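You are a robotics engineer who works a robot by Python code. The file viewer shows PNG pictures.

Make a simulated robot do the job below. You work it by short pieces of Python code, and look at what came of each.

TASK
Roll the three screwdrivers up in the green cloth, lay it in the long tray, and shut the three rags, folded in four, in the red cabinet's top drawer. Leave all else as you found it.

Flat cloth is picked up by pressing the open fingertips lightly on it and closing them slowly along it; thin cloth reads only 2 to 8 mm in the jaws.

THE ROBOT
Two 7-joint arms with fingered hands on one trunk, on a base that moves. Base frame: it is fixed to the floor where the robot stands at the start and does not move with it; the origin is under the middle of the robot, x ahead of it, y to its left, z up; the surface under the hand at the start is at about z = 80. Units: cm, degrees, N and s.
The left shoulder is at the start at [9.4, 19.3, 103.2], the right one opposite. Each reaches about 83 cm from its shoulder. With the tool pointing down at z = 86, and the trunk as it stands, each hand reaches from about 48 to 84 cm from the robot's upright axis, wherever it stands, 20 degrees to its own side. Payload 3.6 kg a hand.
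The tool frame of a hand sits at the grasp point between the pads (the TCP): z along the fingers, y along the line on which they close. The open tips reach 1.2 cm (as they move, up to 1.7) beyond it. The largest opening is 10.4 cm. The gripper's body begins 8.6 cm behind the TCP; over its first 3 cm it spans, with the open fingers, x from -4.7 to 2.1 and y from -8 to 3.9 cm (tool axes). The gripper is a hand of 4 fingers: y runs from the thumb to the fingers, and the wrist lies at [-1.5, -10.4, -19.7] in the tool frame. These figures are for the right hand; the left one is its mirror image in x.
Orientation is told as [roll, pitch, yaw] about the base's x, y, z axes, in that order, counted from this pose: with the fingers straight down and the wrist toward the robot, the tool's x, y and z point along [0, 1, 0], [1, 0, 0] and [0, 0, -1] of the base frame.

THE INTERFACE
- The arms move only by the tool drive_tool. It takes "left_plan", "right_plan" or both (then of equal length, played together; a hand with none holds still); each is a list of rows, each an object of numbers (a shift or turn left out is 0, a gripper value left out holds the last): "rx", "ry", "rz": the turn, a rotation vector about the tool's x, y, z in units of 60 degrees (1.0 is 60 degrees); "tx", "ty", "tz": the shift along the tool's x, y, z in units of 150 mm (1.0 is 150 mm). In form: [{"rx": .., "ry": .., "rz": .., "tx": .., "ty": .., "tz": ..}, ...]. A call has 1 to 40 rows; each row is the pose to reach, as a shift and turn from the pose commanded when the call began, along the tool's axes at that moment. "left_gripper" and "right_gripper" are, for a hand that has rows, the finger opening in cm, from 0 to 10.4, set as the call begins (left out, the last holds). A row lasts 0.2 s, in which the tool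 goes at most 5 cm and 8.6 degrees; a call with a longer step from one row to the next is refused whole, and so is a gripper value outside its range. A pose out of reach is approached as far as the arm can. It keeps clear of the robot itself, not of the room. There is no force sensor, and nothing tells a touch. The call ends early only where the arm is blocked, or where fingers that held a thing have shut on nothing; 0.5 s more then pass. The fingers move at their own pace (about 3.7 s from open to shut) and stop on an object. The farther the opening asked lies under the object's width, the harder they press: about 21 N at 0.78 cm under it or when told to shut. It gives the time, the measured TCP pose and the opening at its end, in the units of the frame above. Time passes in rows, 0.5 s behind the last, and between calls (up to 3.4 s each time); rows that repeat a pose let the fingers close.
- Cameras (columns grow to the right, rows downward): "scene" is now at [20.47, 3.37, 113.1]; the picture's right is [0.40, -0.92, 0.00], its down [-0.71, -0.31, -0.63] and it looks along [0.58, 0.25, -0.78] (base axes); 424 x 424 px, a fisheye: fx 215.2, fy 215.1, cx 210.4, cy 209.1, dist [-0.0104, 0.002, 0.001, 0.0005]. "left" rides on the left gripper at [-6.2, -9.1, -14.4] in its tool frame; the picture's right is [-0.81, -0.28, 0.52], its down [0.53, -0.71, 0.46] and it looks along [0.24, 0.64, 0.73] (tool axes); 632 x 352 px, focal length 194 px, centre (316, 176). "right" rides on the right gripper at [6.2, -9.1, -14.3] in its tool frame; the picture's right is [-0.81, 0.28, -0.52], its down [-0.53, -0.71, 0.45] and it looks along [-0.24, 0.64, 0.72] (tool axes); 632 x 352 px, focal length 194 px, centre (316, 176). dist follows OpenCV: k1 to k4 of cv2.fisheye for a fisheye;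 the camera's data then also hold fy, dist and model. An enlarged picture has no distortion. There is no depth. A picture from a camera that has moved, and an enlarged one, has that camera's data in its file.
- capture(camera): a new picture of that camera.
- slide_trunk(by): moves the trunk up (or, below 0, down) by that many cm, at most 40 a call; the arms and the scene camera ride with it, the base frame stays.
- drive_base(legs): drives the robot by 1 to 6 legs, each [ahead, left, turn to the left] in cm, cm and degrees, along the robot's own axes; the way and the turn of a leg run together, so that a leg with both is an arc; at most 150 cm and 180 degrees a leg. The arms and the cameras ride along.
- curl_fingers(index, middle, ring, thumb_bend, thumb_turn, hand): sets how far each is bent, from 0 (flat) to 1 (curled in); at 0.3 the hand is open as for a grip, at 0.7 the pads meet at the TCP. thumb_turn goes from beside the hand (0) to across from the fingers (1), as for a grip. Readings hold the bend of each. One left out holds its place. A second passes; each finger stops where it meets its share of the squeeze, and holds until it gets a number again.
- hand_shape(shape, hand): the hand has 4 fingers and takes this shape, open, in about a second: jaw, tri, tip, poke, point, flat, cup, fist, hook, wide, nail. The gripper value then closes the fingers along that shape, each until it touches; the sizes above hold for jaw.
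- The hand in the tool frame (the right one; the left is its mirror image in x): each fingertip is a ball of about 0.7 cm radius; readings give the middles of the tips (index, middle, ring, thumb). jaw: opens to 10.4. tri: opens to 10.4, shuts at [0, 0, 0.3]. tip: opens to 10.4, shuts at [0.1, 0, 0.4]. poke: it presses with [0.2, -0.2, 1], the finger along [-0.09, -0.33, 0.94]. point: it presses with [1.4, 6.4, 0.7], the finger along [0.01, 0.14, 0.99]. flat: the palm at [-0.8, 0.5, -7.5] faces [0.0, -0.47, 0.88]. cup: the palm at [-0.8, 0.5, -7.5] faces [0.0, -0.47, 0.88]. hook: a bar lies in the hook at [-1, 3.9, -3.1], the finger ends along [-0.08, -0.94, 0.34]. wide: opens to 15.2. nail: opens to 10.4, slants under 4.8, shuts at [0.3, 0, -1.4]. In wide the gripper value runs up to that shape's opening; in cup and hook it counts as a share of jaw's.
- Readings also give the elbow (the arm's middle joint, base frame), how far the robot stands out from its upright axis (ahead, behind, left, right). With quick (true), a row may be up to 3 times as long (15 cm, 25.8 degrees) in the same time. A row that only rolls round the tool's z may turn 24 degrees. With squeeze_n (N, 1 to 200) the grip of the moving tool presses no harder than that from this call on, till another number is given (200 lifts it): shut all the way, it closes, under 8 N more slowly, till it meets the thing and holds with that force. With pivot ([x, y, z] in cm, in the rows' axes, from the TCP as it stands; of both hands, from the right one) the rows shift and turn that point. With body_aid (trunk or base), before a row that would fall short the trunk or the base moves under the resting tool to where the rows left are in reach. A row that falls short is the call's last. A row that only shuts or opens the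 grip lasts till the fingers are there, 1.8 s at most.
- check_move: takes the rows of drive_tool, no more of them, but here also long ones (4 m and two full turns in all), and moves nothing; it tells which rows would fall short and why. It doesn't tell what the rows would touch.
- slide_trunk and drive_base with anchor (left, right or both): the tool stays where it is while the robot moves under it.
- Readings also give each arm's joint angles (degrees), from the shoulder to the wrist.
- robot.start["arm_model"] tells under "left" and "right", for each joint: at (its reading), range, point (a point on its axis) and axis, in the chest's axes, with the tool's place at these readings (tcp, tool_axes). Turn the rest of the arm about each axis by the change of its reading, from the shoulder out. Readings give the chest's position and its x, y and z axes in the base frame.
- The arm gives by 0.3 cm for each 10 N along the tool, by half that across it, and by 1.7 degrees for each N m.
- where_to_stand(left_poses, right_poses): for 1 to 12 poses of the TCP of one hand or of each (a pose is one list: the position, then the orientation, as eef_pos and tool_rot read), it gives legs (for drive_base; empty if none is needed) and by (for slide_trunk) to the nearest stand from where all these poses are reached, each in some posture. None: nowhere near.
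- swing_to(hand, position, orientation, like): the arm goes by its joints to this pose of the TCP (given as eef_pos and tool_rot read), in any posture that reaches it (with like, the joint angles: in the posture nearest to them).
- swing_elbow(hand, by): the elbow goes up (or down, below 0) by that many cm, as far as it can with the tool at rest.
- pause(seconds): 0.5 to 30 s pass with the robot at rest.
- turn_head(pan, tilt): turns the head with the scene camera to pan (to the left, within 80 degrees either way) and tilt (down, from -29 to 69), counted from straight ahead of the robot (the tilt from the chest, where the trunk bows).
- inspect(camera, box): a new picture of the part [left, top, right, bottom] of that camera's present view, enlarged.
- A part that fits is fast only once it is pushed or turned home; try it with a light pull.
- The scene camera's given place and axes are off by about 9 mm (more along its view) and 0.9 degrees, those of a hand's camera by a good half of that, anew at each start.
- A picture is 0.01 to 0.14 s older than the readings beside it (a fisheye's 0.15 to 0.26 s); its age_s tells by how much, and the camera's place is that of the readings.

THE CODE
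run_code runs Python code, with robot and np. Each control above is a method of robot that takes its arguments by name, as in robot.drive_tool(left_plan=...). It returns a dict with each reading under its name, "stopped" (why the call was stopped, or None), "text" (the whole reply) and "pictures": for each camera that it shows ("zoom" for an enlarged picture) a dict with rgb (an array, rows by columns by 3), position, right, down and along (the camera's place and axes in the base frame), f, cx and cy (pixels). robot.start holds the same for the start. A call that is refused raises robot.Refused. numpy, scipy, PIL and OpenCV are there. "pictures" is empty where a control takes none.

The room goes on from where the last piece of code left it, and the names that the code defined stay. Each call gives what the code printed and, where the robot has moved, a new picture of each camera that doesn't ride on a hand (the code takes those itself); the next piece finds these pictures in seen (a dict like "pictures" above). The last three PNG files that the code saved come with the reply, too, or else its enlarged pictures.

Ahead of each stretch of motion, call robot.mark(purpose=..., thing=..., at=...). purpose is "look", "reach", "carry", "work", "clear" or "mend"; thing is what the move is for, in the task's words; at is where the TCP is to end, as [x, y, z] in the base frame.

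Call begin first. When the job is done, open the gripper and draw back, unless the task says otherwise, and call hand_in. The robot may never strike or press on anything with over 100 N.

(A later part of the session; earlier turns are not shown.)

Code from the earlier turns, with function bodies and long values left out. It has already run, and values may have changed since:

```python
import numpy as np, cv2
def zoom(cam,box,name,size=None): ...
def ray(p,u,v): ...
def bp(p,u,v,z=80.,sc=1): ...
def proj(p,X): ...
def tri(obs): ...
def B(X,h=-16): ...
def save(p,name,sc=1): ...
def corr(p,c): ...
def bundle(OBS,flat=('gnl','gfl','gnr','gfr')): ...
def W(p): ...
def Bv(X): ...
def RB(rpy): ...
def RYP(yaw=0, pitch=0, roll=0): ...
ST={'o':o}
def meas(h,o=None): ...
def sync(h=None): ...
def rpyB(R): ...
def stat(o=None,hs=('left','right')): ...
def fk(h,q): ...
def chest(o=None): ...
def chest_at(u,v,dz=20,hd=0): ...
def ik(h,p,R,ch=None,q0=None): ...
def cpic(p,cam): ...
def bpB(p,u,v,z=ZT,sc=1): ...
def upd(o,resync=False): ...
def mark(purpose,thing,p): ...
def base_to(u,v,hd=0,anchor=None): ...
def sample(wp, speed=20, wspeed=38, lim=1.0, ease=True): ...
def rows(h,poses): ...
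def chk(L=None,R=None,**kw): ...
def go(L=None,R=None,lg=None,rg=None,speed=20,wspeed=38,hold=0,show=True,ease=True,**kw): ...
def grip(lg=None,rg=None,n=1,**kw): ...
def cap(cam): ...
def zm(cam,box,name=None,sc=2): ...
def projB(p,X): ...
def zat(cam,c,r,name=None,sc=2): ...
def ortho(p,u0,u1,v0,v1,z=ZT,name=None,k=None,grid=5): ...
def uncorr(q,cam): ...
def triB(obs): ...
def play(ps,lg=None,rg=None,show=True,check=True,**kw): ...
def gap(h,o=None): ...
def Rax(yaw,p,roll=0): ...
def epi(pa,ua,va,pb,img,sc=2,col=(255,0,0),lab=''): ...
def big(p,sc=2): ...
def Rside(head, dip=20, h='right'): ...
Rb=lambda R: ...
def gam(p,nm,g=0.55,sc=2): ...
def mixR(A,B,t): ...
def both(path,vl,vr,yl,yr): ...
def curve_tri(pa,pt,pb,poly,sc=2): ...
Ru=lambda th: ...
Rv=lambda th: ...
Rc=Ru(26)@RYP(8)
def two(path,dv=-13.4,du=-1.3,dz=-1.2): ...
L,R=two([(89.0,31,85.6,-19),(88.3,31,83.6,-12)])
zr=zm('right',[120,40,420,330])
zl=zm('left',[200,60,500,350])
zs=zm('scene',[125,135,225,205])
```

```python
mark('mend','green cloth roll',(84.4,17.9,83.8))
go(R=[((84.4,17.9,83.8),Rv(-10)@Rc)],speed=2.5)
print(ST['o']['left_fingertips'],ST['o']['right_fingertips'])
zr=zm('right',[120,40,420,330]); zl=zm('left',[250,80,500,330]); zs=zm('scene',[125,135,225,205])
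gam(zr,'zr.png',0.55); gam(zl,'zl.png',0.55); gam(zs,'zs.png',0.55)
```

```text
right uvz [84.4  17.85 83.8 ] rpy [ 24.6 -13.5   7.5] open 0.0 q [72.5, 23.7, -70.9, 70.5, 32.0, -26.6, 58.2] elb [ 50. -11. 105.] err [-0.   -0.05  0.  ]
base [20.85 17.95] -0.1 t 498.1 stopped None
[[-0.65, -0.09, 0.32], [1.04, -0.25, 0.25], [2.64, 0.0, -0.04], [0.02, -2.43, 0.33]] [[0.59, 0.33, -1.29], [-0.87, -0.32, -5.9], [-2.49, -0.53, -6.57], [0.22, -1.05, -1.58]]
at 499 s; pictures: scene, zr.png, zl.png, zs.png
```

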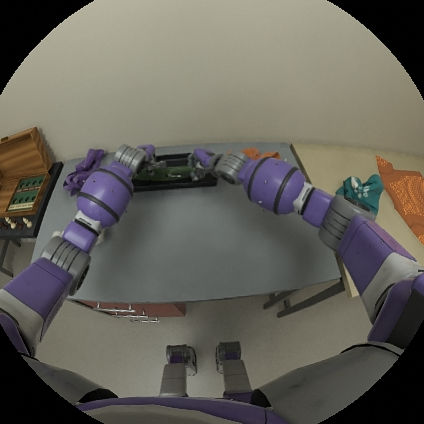

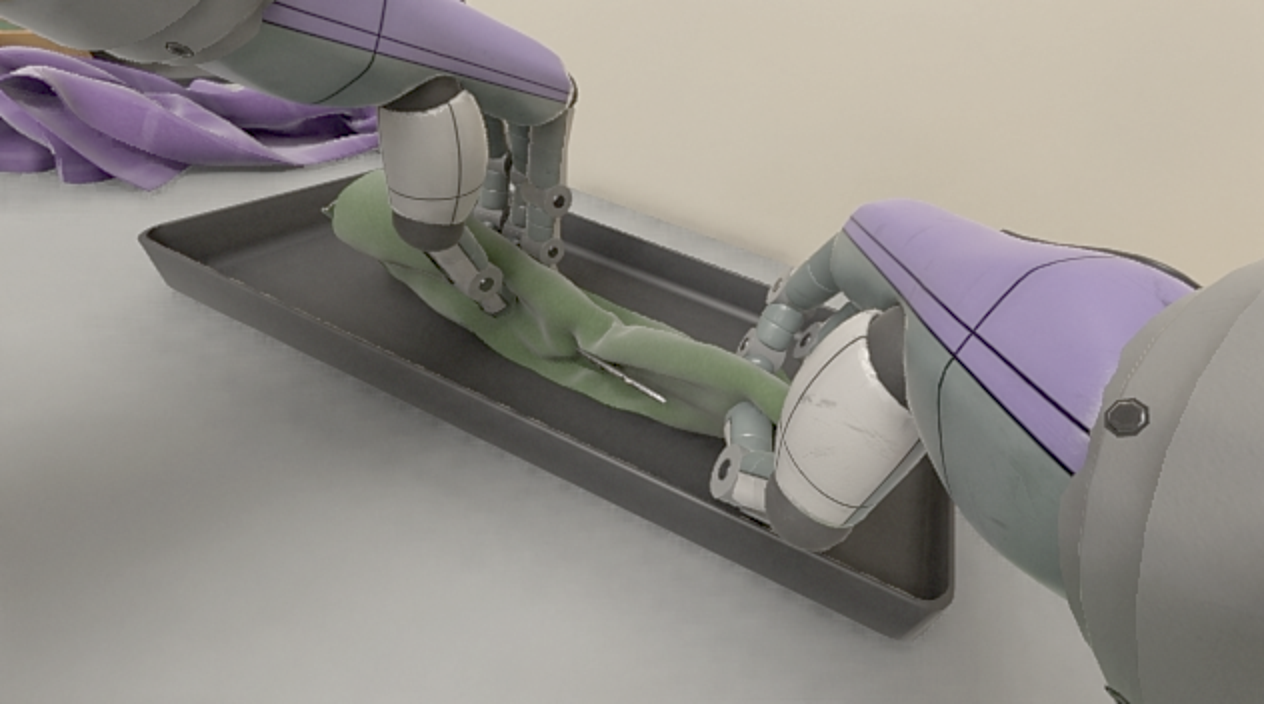

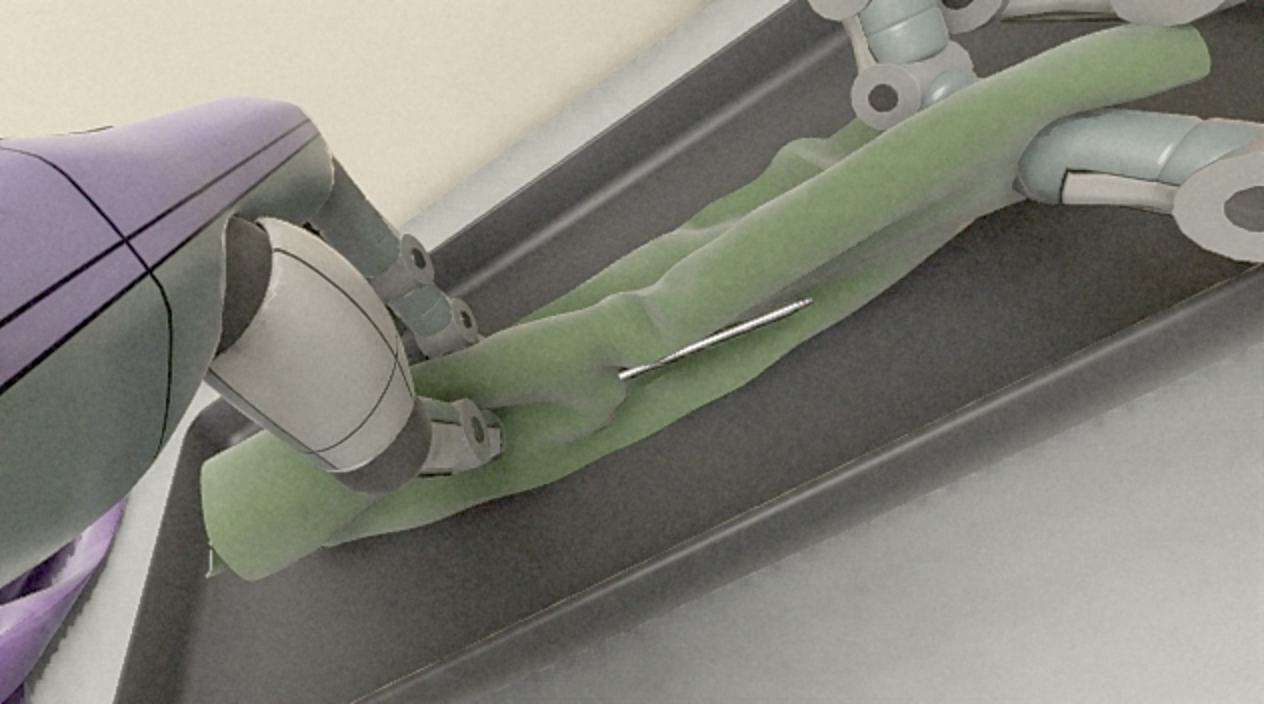

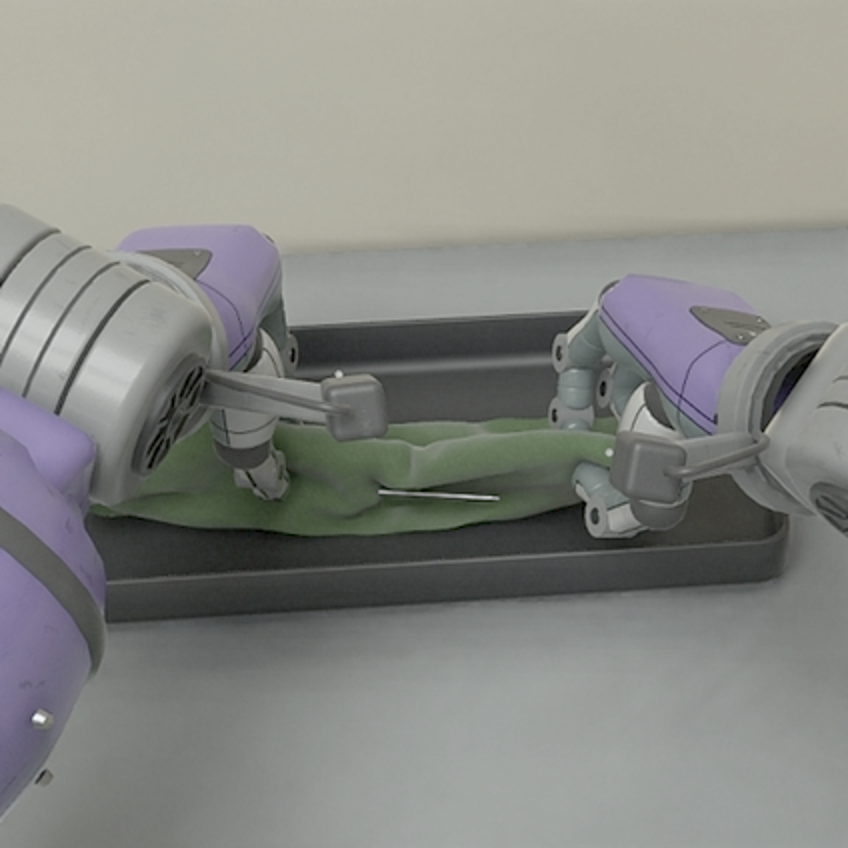

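```python
mark('clear','green cloth roll',(86,14,88))
go(R=[((86.8,17.3,82.5),Rv(-2)@Rc)],L=[((88.3,31,83.4),RYP(0,-3))],speed=3,show=False)
grip(lg=5.0,rg=2.6)
go(L=[((88.0,31.3,86),RYP(0,-3),6),((87.5,33,89.5),RYP(-15,0))],R=[((86.8,16.3,85.5),Rc,6),((87,13,88.5),Ru(12)@RYP(35))],speed=10)
zr=zm('right',[60,20,420,330]); zl=zm('left',[200,60,560,350]); zs=zm('scene',[115,130,225,205])
gam(zr,'zr.png',0.55); gam(zl,'zl.png',0.55); gam(zs,'zs.png',0.55)
```

```text
left uvz [88.3  30.97 83.44] rpy [-0.  -2.9 -0.2] open 4.96 q [66.2, 11.4, -33.8, 59.7, 14.3, -57.8, 25.8] elb [ 49.  42. 103.] err [ 0.   -0.03  0.04]
right uvz [86.77 17.26 82.5 ] rpy [25.6 -5.4  7.1] open 2.58 q [81.9, 18.3, -81.8, 54.0, 62.4, -23.7, 41.4] elb [ 53.  -8. 108.] err [-0.03 -0.04  0.  ]
base [20.85 17.95] -0.1 t 501.9 stopped None
left uvz [87.5  32.98 89.53] rpy [  0.1   0.  -14.9] open 4.96 q [70.2, 17.8, -31.9, 66.2, 32.0, -66.2, 5.6] elb [ 50.  45. 105.] err [ 0.   -0.02  0.03]
right uvz [86.96 12.97 88.5 ] rpy [10.  -6.9 34.2] open 2.61 q [88.7, 23.1, -78.0, 55.7, 86.7, -37.2, -8.2] elb [ 54. -11. 112.] err [-0.04 -0.03  0.  ]
base [20.85 17.95] -0.1 t 504.1 stopped None
at 504 s; pictures: scene, zr.png, zl.png, zs.png
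```

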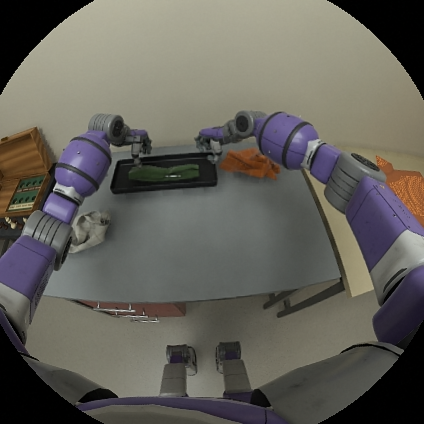

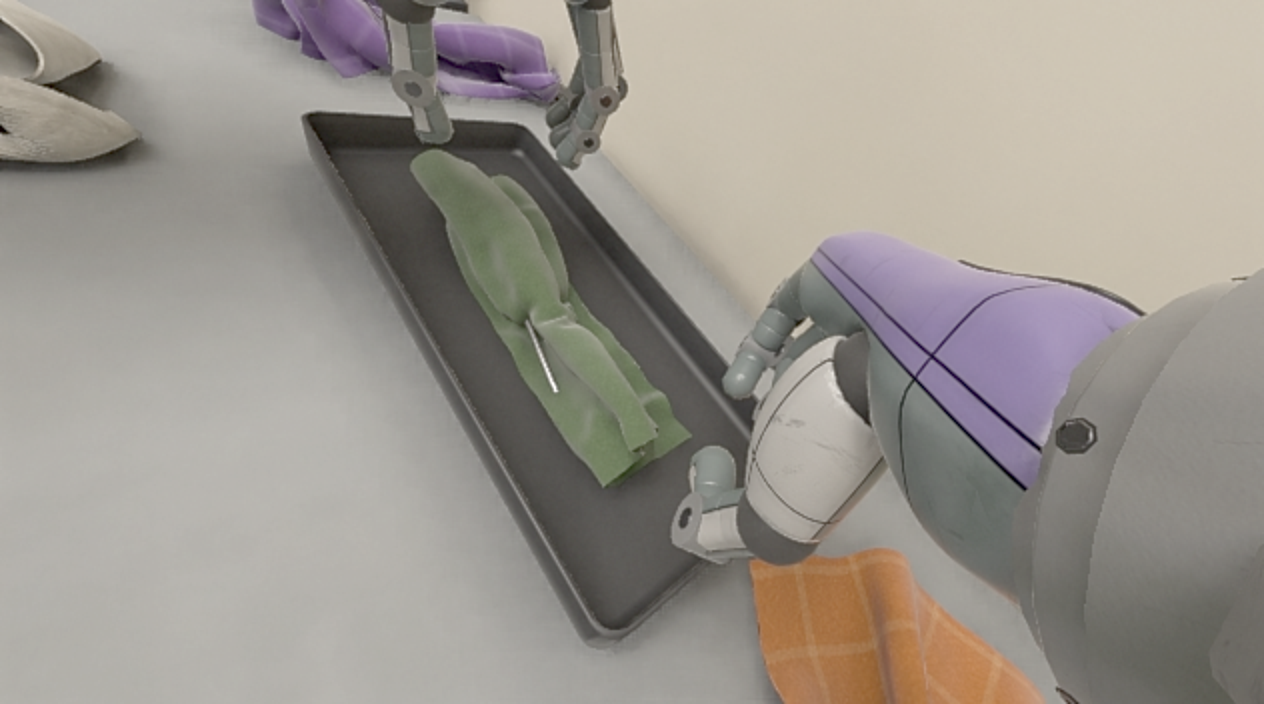

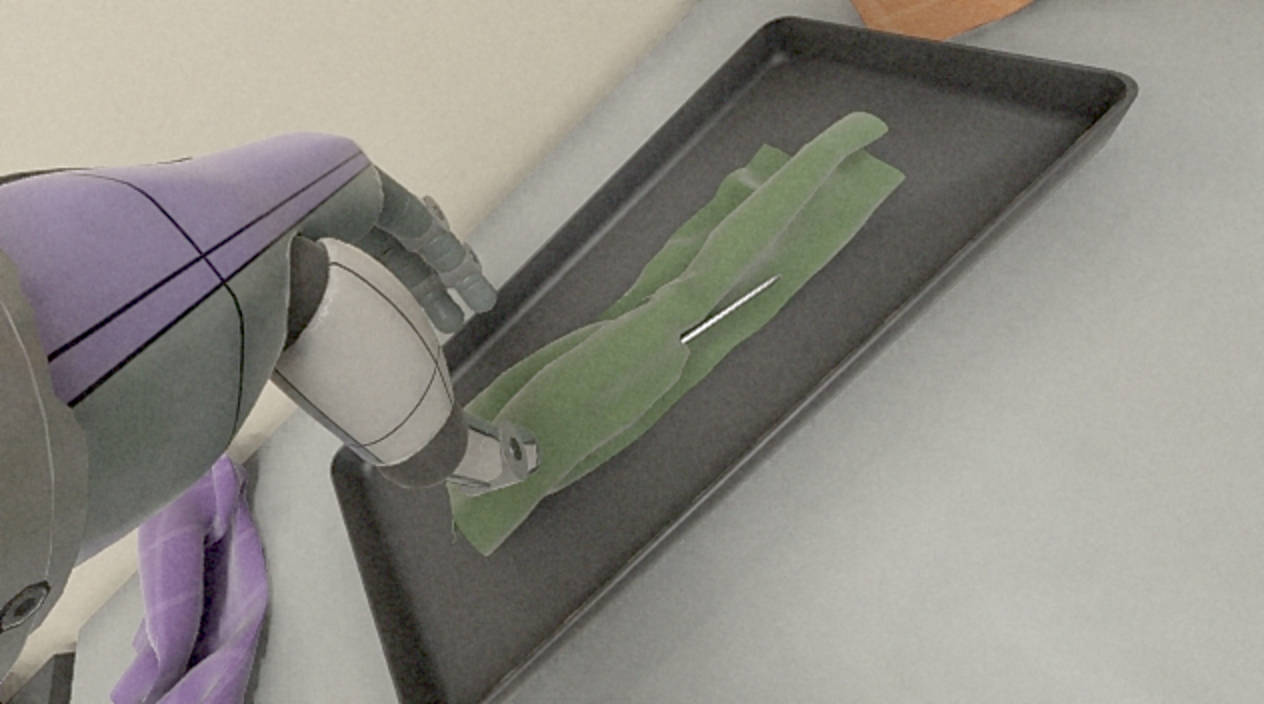

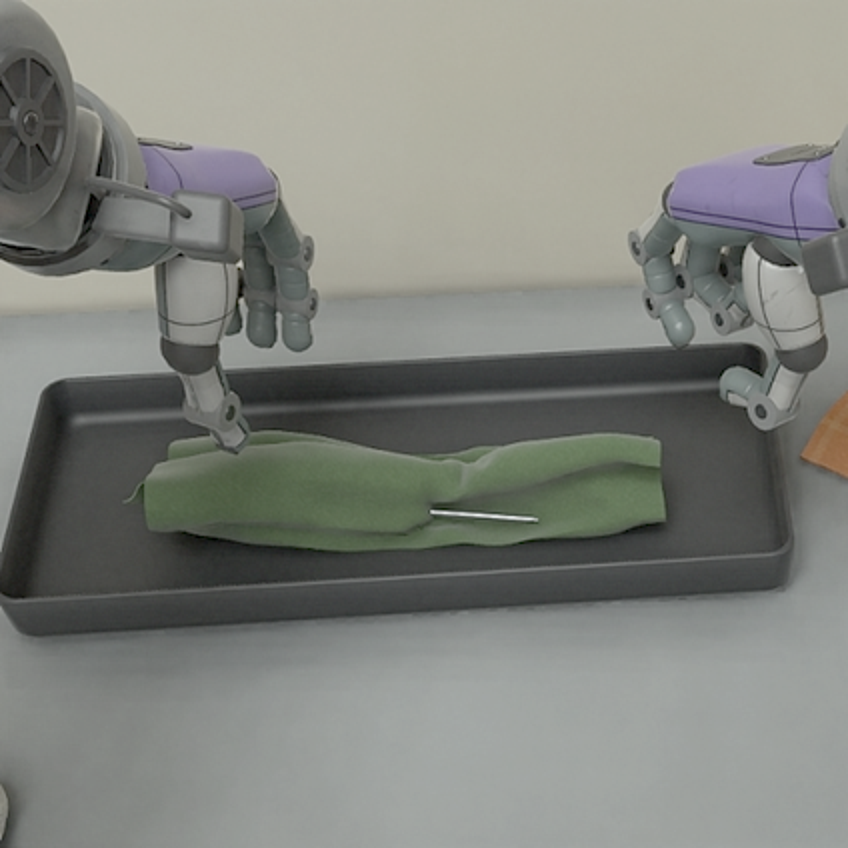

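```python
z1=zm('right',[150,85,300,250]); z2=zm('left',[310,85,470,290]); 
gam(z1,'zr.png',0.6); gam(z2,'zl.png',0.6); gam(zm('right',[215,150,290,245]),'zr2.png',0.6)
print('base',triB([(zr,528,321,2),(zl,682,342,2),(zs,431,512,2)]),'tip',triB([(zr,557,393,2),(zl,779,277,2),(zs,539,520,2)]))
print('near corner',triB([(zr,605,486,2),(zl,905,176,2),(zs,665,521,2)]),'far corner',triB([(zr,691,436,2),(zl,765,144,2)]))
print('tube end',triB([(zr,628,449,2),(zl,887,128,2),(zs,661,465,2)]))
```

```text
base (array([86.24, 26.64, 81.47]), [0.07, 0.14, 0.18]) tip (array([85.46, 21.43, 81.27]), [0.13, 0.09, 0.13])
near corner (array([84.61, 15.21, 81.92]), [0.08, 0.22, 0.23]) far corner (array([91.29, 15.51, 80.92]), [0.13, 0.13])
tube end (array([85.37, 15.41, 84.8 ]), [0.16, 0.2, 0.06])
at 504 s; pictures: zr.png, zl.png, zr2.png
```

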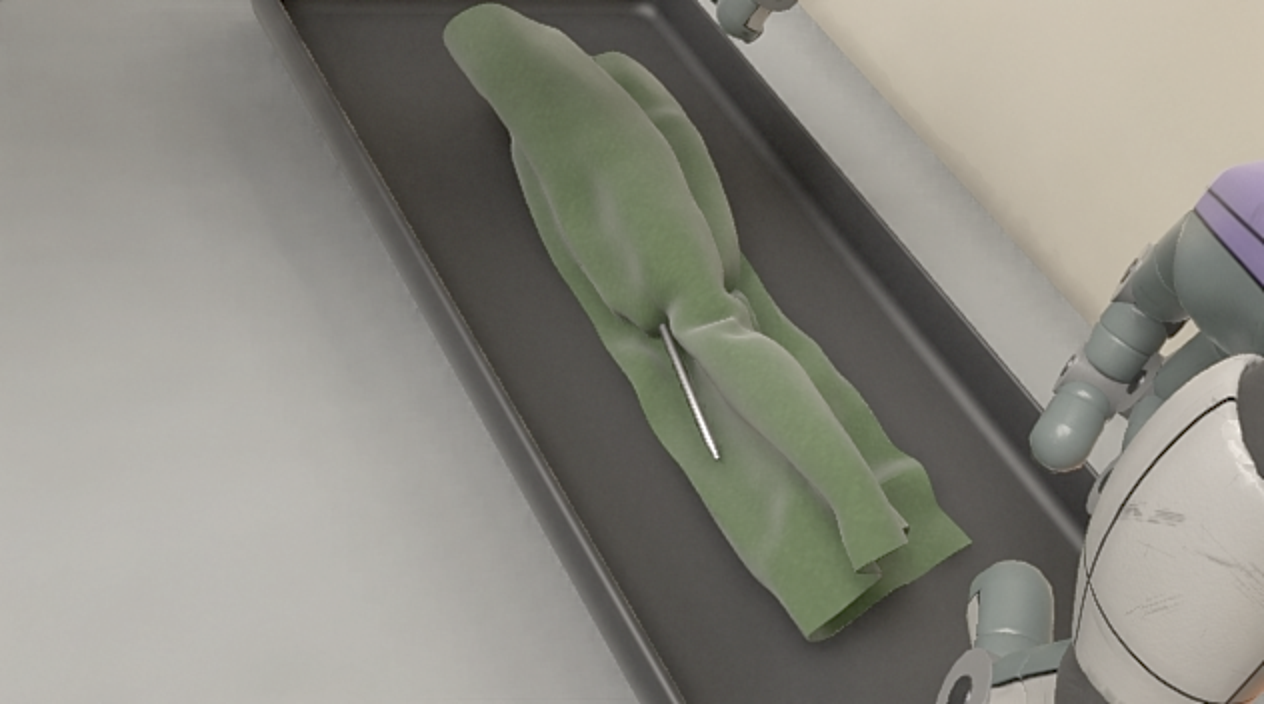

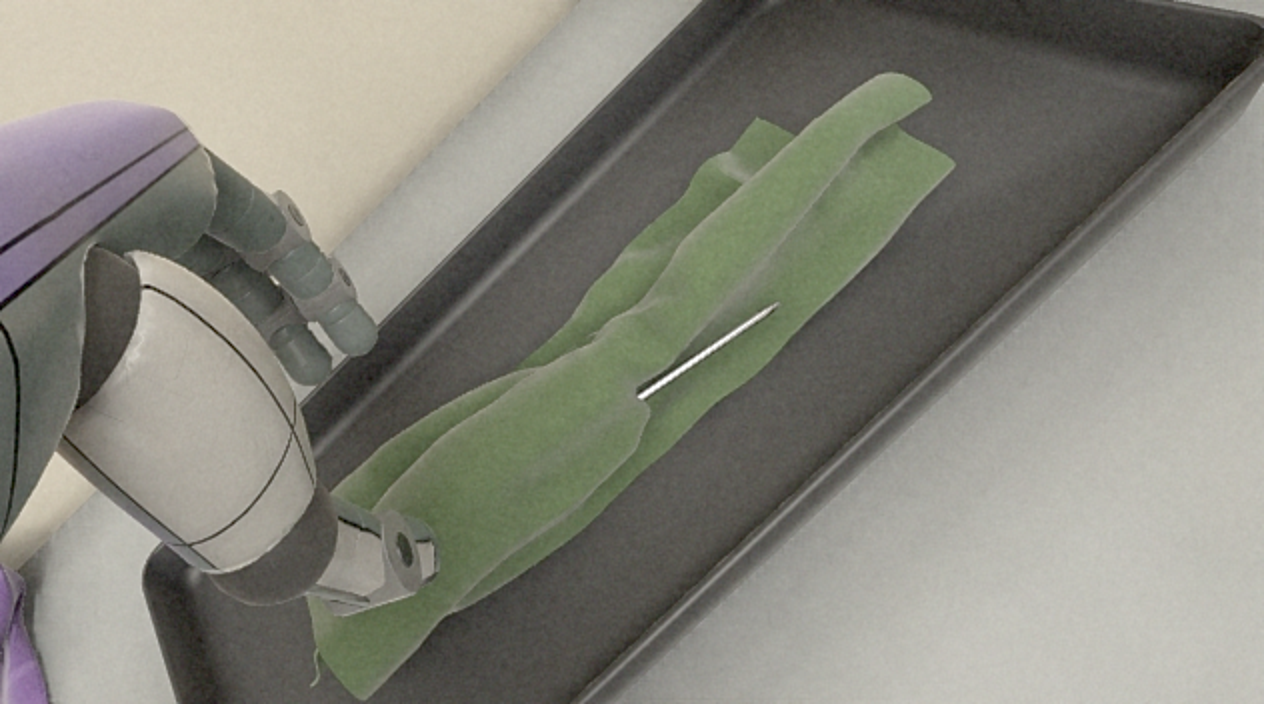

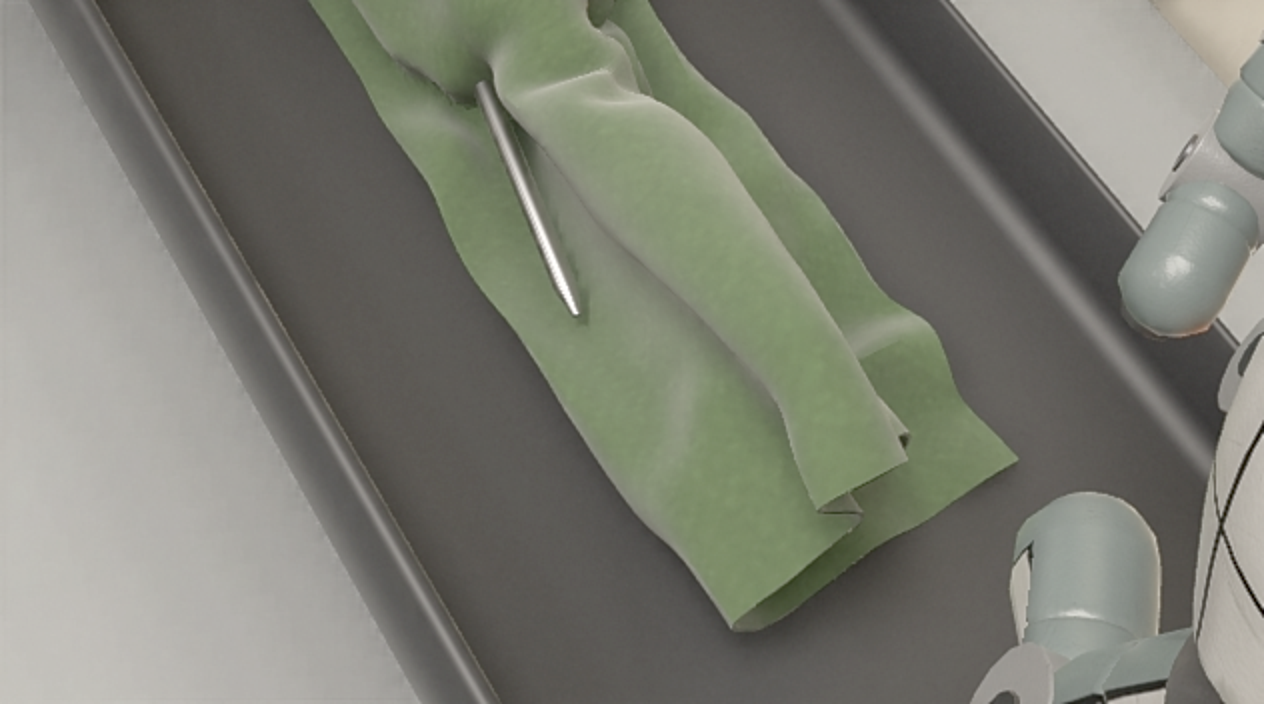

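```python
ortho(z1,79,97,10,44,82,'o1.png',grid=2); ortho(z2,79,97,10,44,82,'o2.png',grid=2); ortho(zs,79,97,10,44,82,'o3.png',grid=2)
print(np.round(Bv(z1['position']),1),np.round(Bv(z2['position']),1),np.round(Bv(zs['position']),1))
```

```text
[ 75.8   9.6 102.9] [ 76.9  29.3 103.5] [ 34.7  16.1 135. ]
at 504 s; pictures: o1.png, o2.png, o3.png
```

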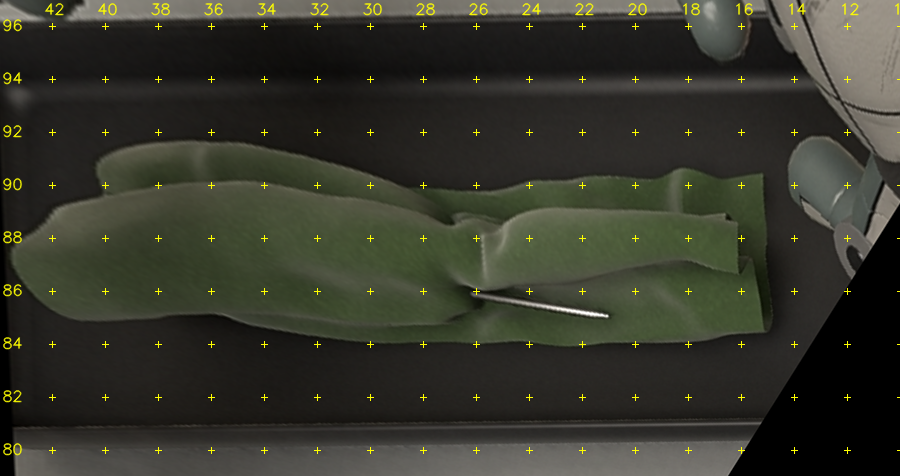

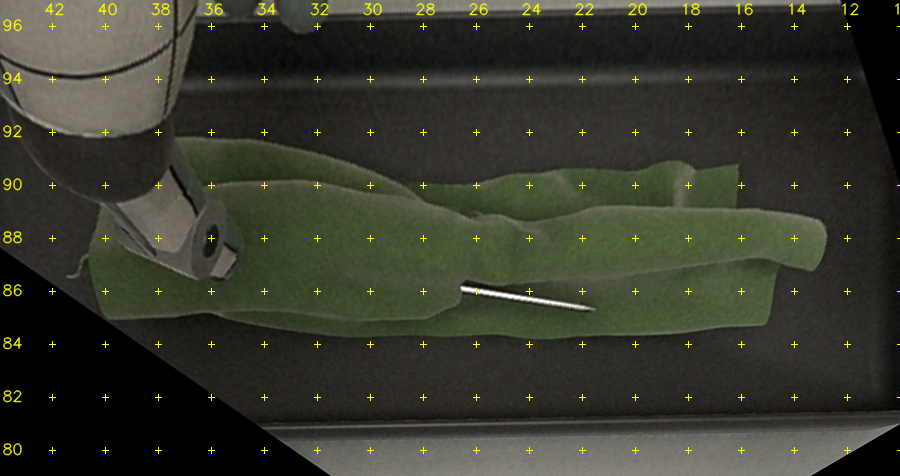

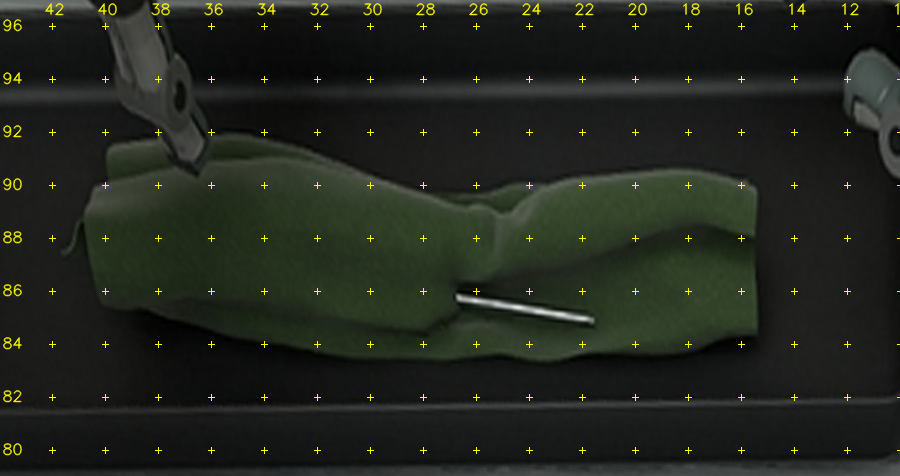

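```python
Rf=Rv(-14)@RYP(75)
R=[((89.8,17.0,87.5),Rv(-14)@RYP(65)),((89.8,18.2,84.3),Rf,8),((87,18.2,84.1),Rf,3),((84.6,18.2,83.5),Rf,3),((83.9,18.2,82.7),Rf,3)]
chk(R=R)
mark('mend','green cloth roll',(83.9,18.2,82.7))
upd(robot.hand_shape(shape='tip',hand='right'))
go(R=R[:1],rg=1.6,speed=3,hold=6,show=False); print(ST['o']['right_opening'])
go(R=R[1:],speed=8)
zr=zm('right',[60,20,420,330]); zl=zm('left',[310,85,470,290]); zs=zm('scene',[115,130,225,205])
gam(zr,'zr.png',0.55); gam(zl,'zl.png',0.55); gam(zs,'zs.png',0.55)
```

```text
19 rows: right hand would fall short: row 7, 8, 9, 10 (row 7: the arm is stretched; short by 1.1 cm and 3.0 degrees; another posture of the arm reaches the last pose; with body_aid the robot looks for a place from which the rows are in reach)
right fingertips at the last pose, as now bent (base frame): [[86.2, -3.8, 84.2], [85.1, -6.2, 87.5], [86.1, -7.2, 88.6], [84.1, -7.3, 84.0]]
1.57
right hand would fall short: row 2, 3, 4, 5 (row 2: the arm is stretched; short by 1.1 cm and 3.0 degrees; another posture of the arm reaches the last pose; with body_aid the robot looks for a place from which the rows are in reach)
right fingertips at the last pose, as now bent (base frame): [[86.4, -4.5, 82.4], [85.1, -6.1, 87.5], [86.1, -7.2, 88.6], [84.9, -7.1, 82.3]]
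Traceback (most recent call last):
  File "code141", line 7, in <module>
    go(R=R[1:],speed=8)
    ~~^^^^^^^^^^^^^^^^^
  File "code11", line 69, in go
    return play(ps,lg,rg,show,**kw)
  File "code28", line 7, in play
    if 'fall short' in t or 'every row is in reach' not in t: print(t); raise RuntimeError('check failed, nothing moved')
                                                                        ^^^^^^^^^^^^^^^^^^^^^^^^^^^^^^^^^^^^^^^^^^^^^^^^^
RuntimeError: check failed, nothing moved
at 508 s; pictures: scene
```

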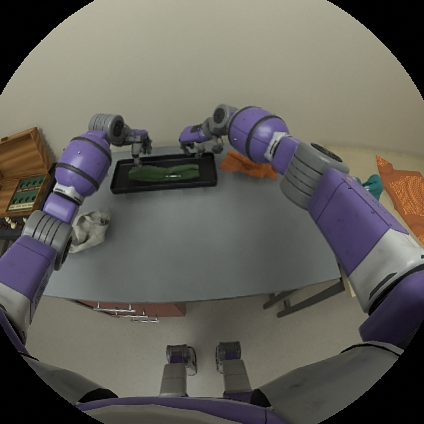

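```python
gam(zm('right',[160,60,400,300]),'z0.png',0.55)
R=[((89.3,18.2,84.3),Rv(-24)@RYP(68),8),((87,18.2,84.1),Rv(-20)@RYP(72),3),((84.6,18.2,83.5),Rf,3),((83.9,18.2,82.7),Rf,3)]
go(R=R,speed=8)
zl=zm('left',[310,85,470,290]); zs=zm('scene',[115,130,225,205])
gam(zl,'zl.png',0.55); gam(zs,'zs.png',0.55)
```

```text
right uvz [83.91 18.19 82.66] rpy [-13.6  -3.7  75.4] open 1.57 q [84.2, 14.7, -78.0, 50.4, 91.7, -39.2, -58.2] elb [ 54.  -6. 109.] err [ 0.01 -0.01 -0.04]
base [20.85 17.95] -0.1 t 511.3 stopped None
at 511 s; pictures: scene, z0.png, zl.png, zs.png
```

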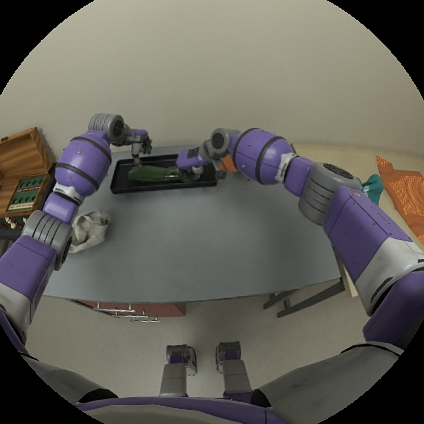

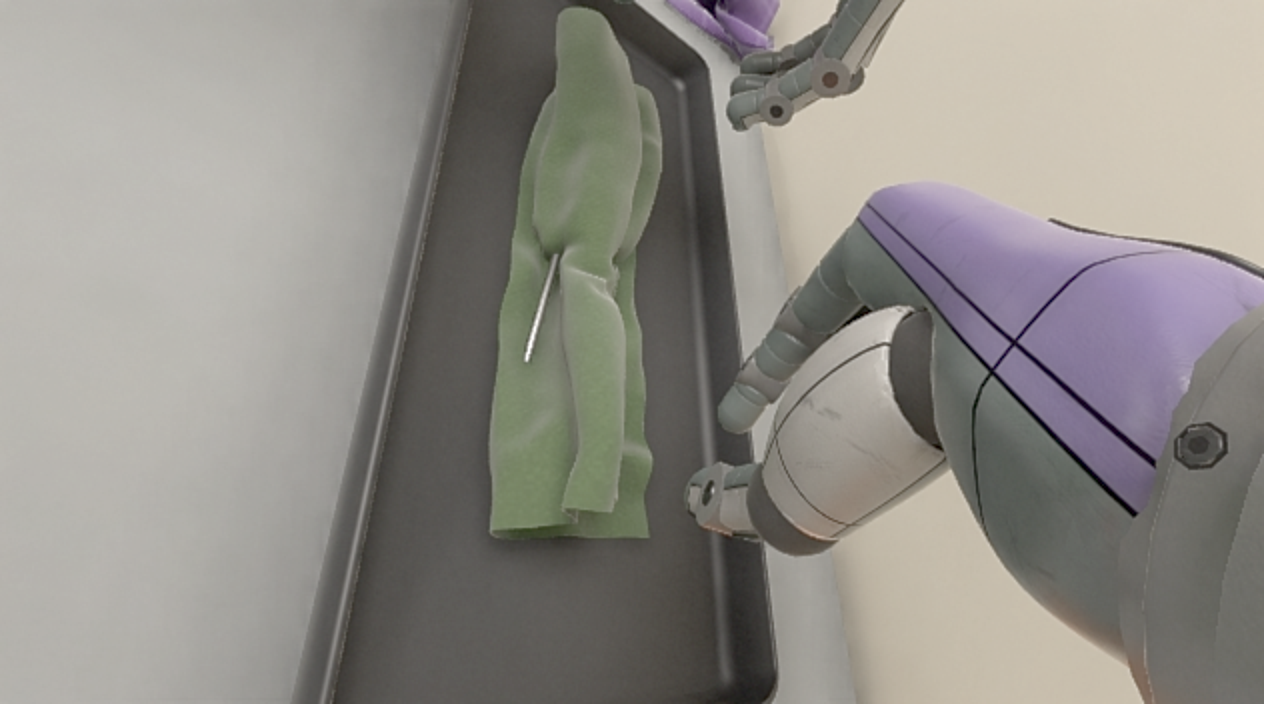

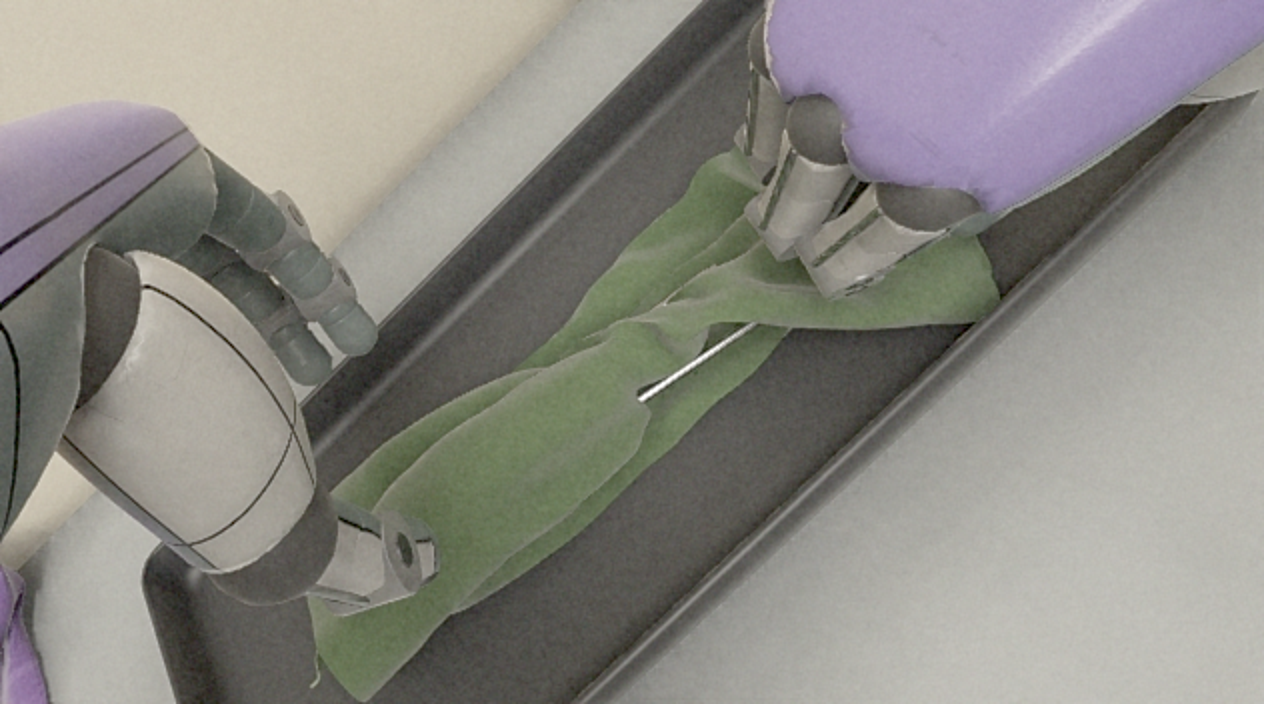

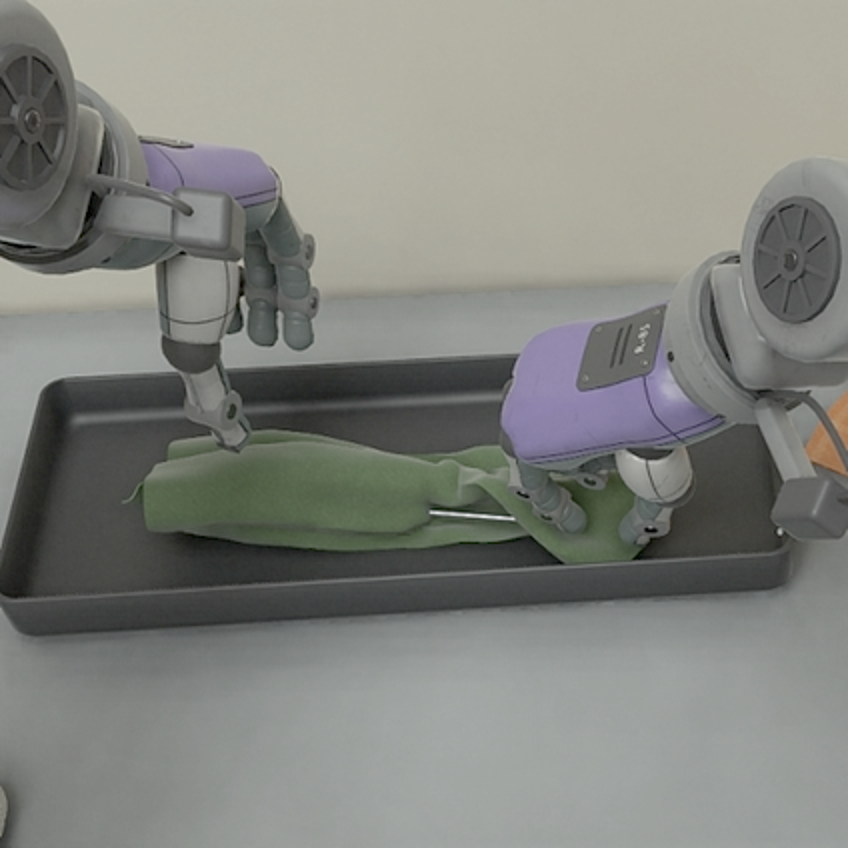

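```python
go(R=[((85.6,18.0,82.8),Rf,3),((86.2,17.5,85.5),Rf,5),((85,15,87.5),Rf)],speed=8)
zr=zm('right',[160,60,400,300]); zl=zm('left',[310,85,470,290]); zs=zm('scene',[115,130,225,205])
gam(zr,'zr.png',0.55); gam(zl,'zl.png',0.55); gam(zs,'zs.png',0.55)
```

```text
right uvz [84.91 14.94 87.53] rpy [-13.6  -3.7  75.4] open 1.57 q [88.7, 20.7, -78.2, 56.4, 93.9, -43.4, -56.4] elb [ 54. -10. 112.] err [-0.09 -0.06  0.03]
base [20.85 17.95] -0.1 t 513.6 stopped None
at 514 s; pictures: scene, zr.png, zl.png, zs.png
```

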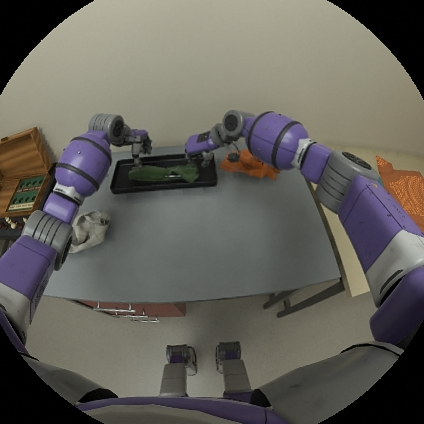

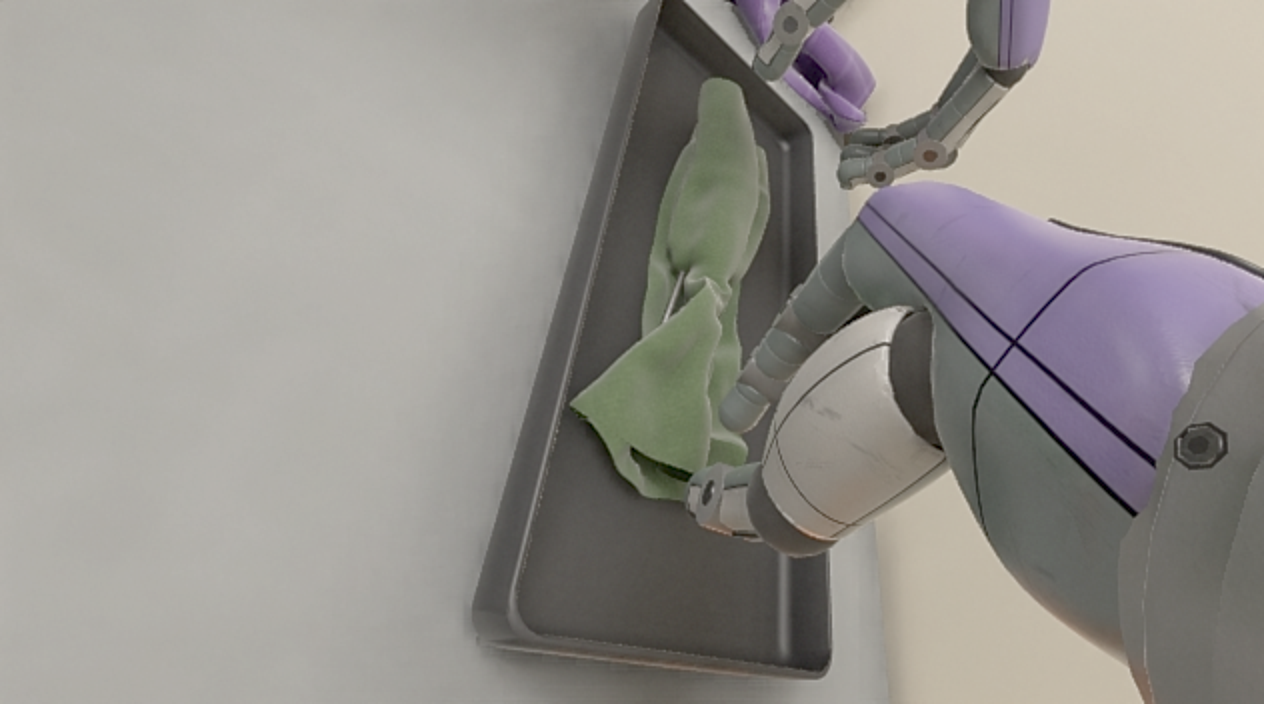

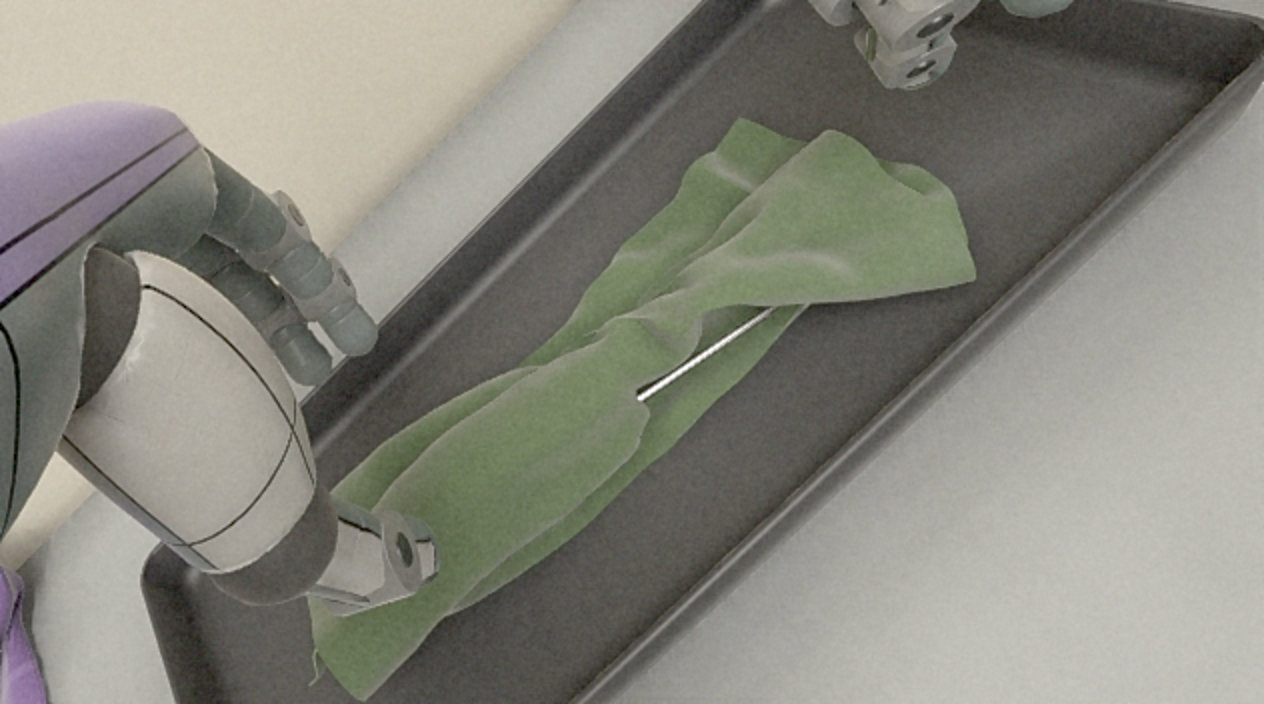

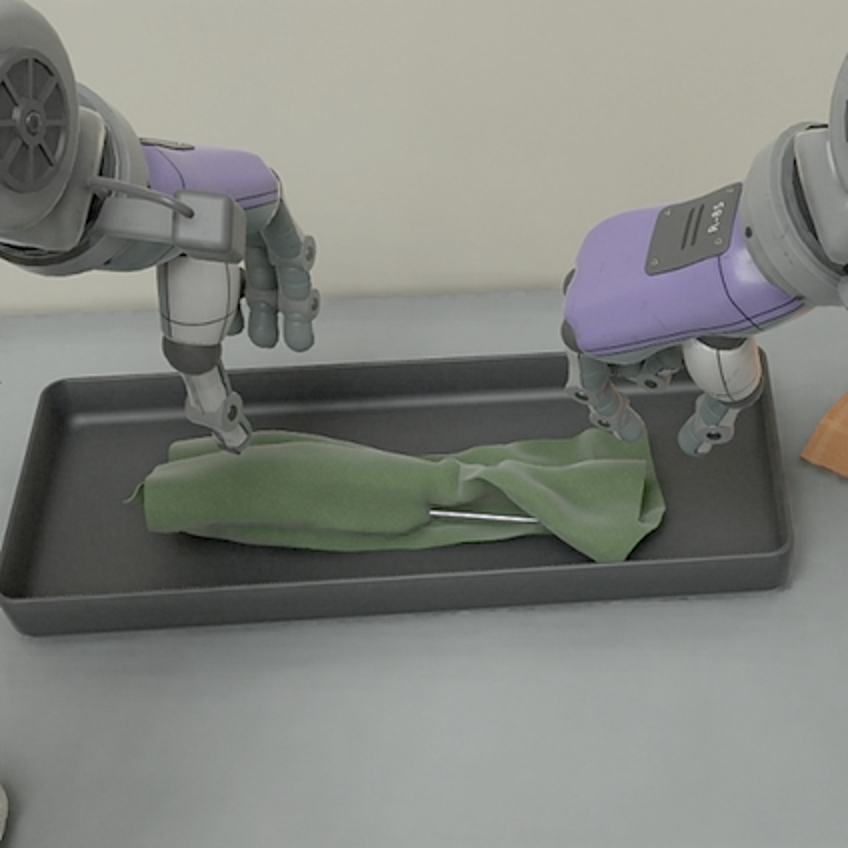

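```python
mark('mend','green cloth roll',(84.9,24.6,81.4))
upd(robot.hand_shape(shape='tip',hand='left'))
Rl=Rv(-10)@RYP(-84)
L=[((85.5,28,88),Rv(-8)@RYP(-55)),((84.6,24.6,84.6),Rl)]
R=[((82,9,89),Rv(-12)@RYP(60)),((79,4,89),Rv(-8)@RYP(45))]
go(L=L,R=R,lg=1.8,speed=8,hold=6)
zr=zm('right',[150,40,330,220]); zl=zm('left',[230,120,420,310]); zs=zm('scene',[135,145,215,205])
gam(zr,'zr.png',0.55); gam(zl,'zl.png',0.55); ortho(zl,80,94,12,34,81.2,'o.png',grid=1)
```

```text
left uvz [84.61 24.54 84.62] rpy [  9.9  -1.1 -84. ] open 1.86 q [78.5, 8.9, -37.2, 37.5, 70.2, -67.5, -81.5] elb [ 53.  40. 108.] err [ 0.01 -0.06  0.02]
right uvz [79.03  4.01 89.05] rpy [-5.7 -5.4 45.3] open 1.57 q [86.5, 46.4, -81.4, 89.7, 67.2, -37.6, -0.4] elb [ 48. -22. 114.] err [0.03 0.01 0.05]
base [20.85 17.95] -0.1 t 518.1 stopped None
at 518 s; pictures: scene, zr.png, zl.png, o.png
```

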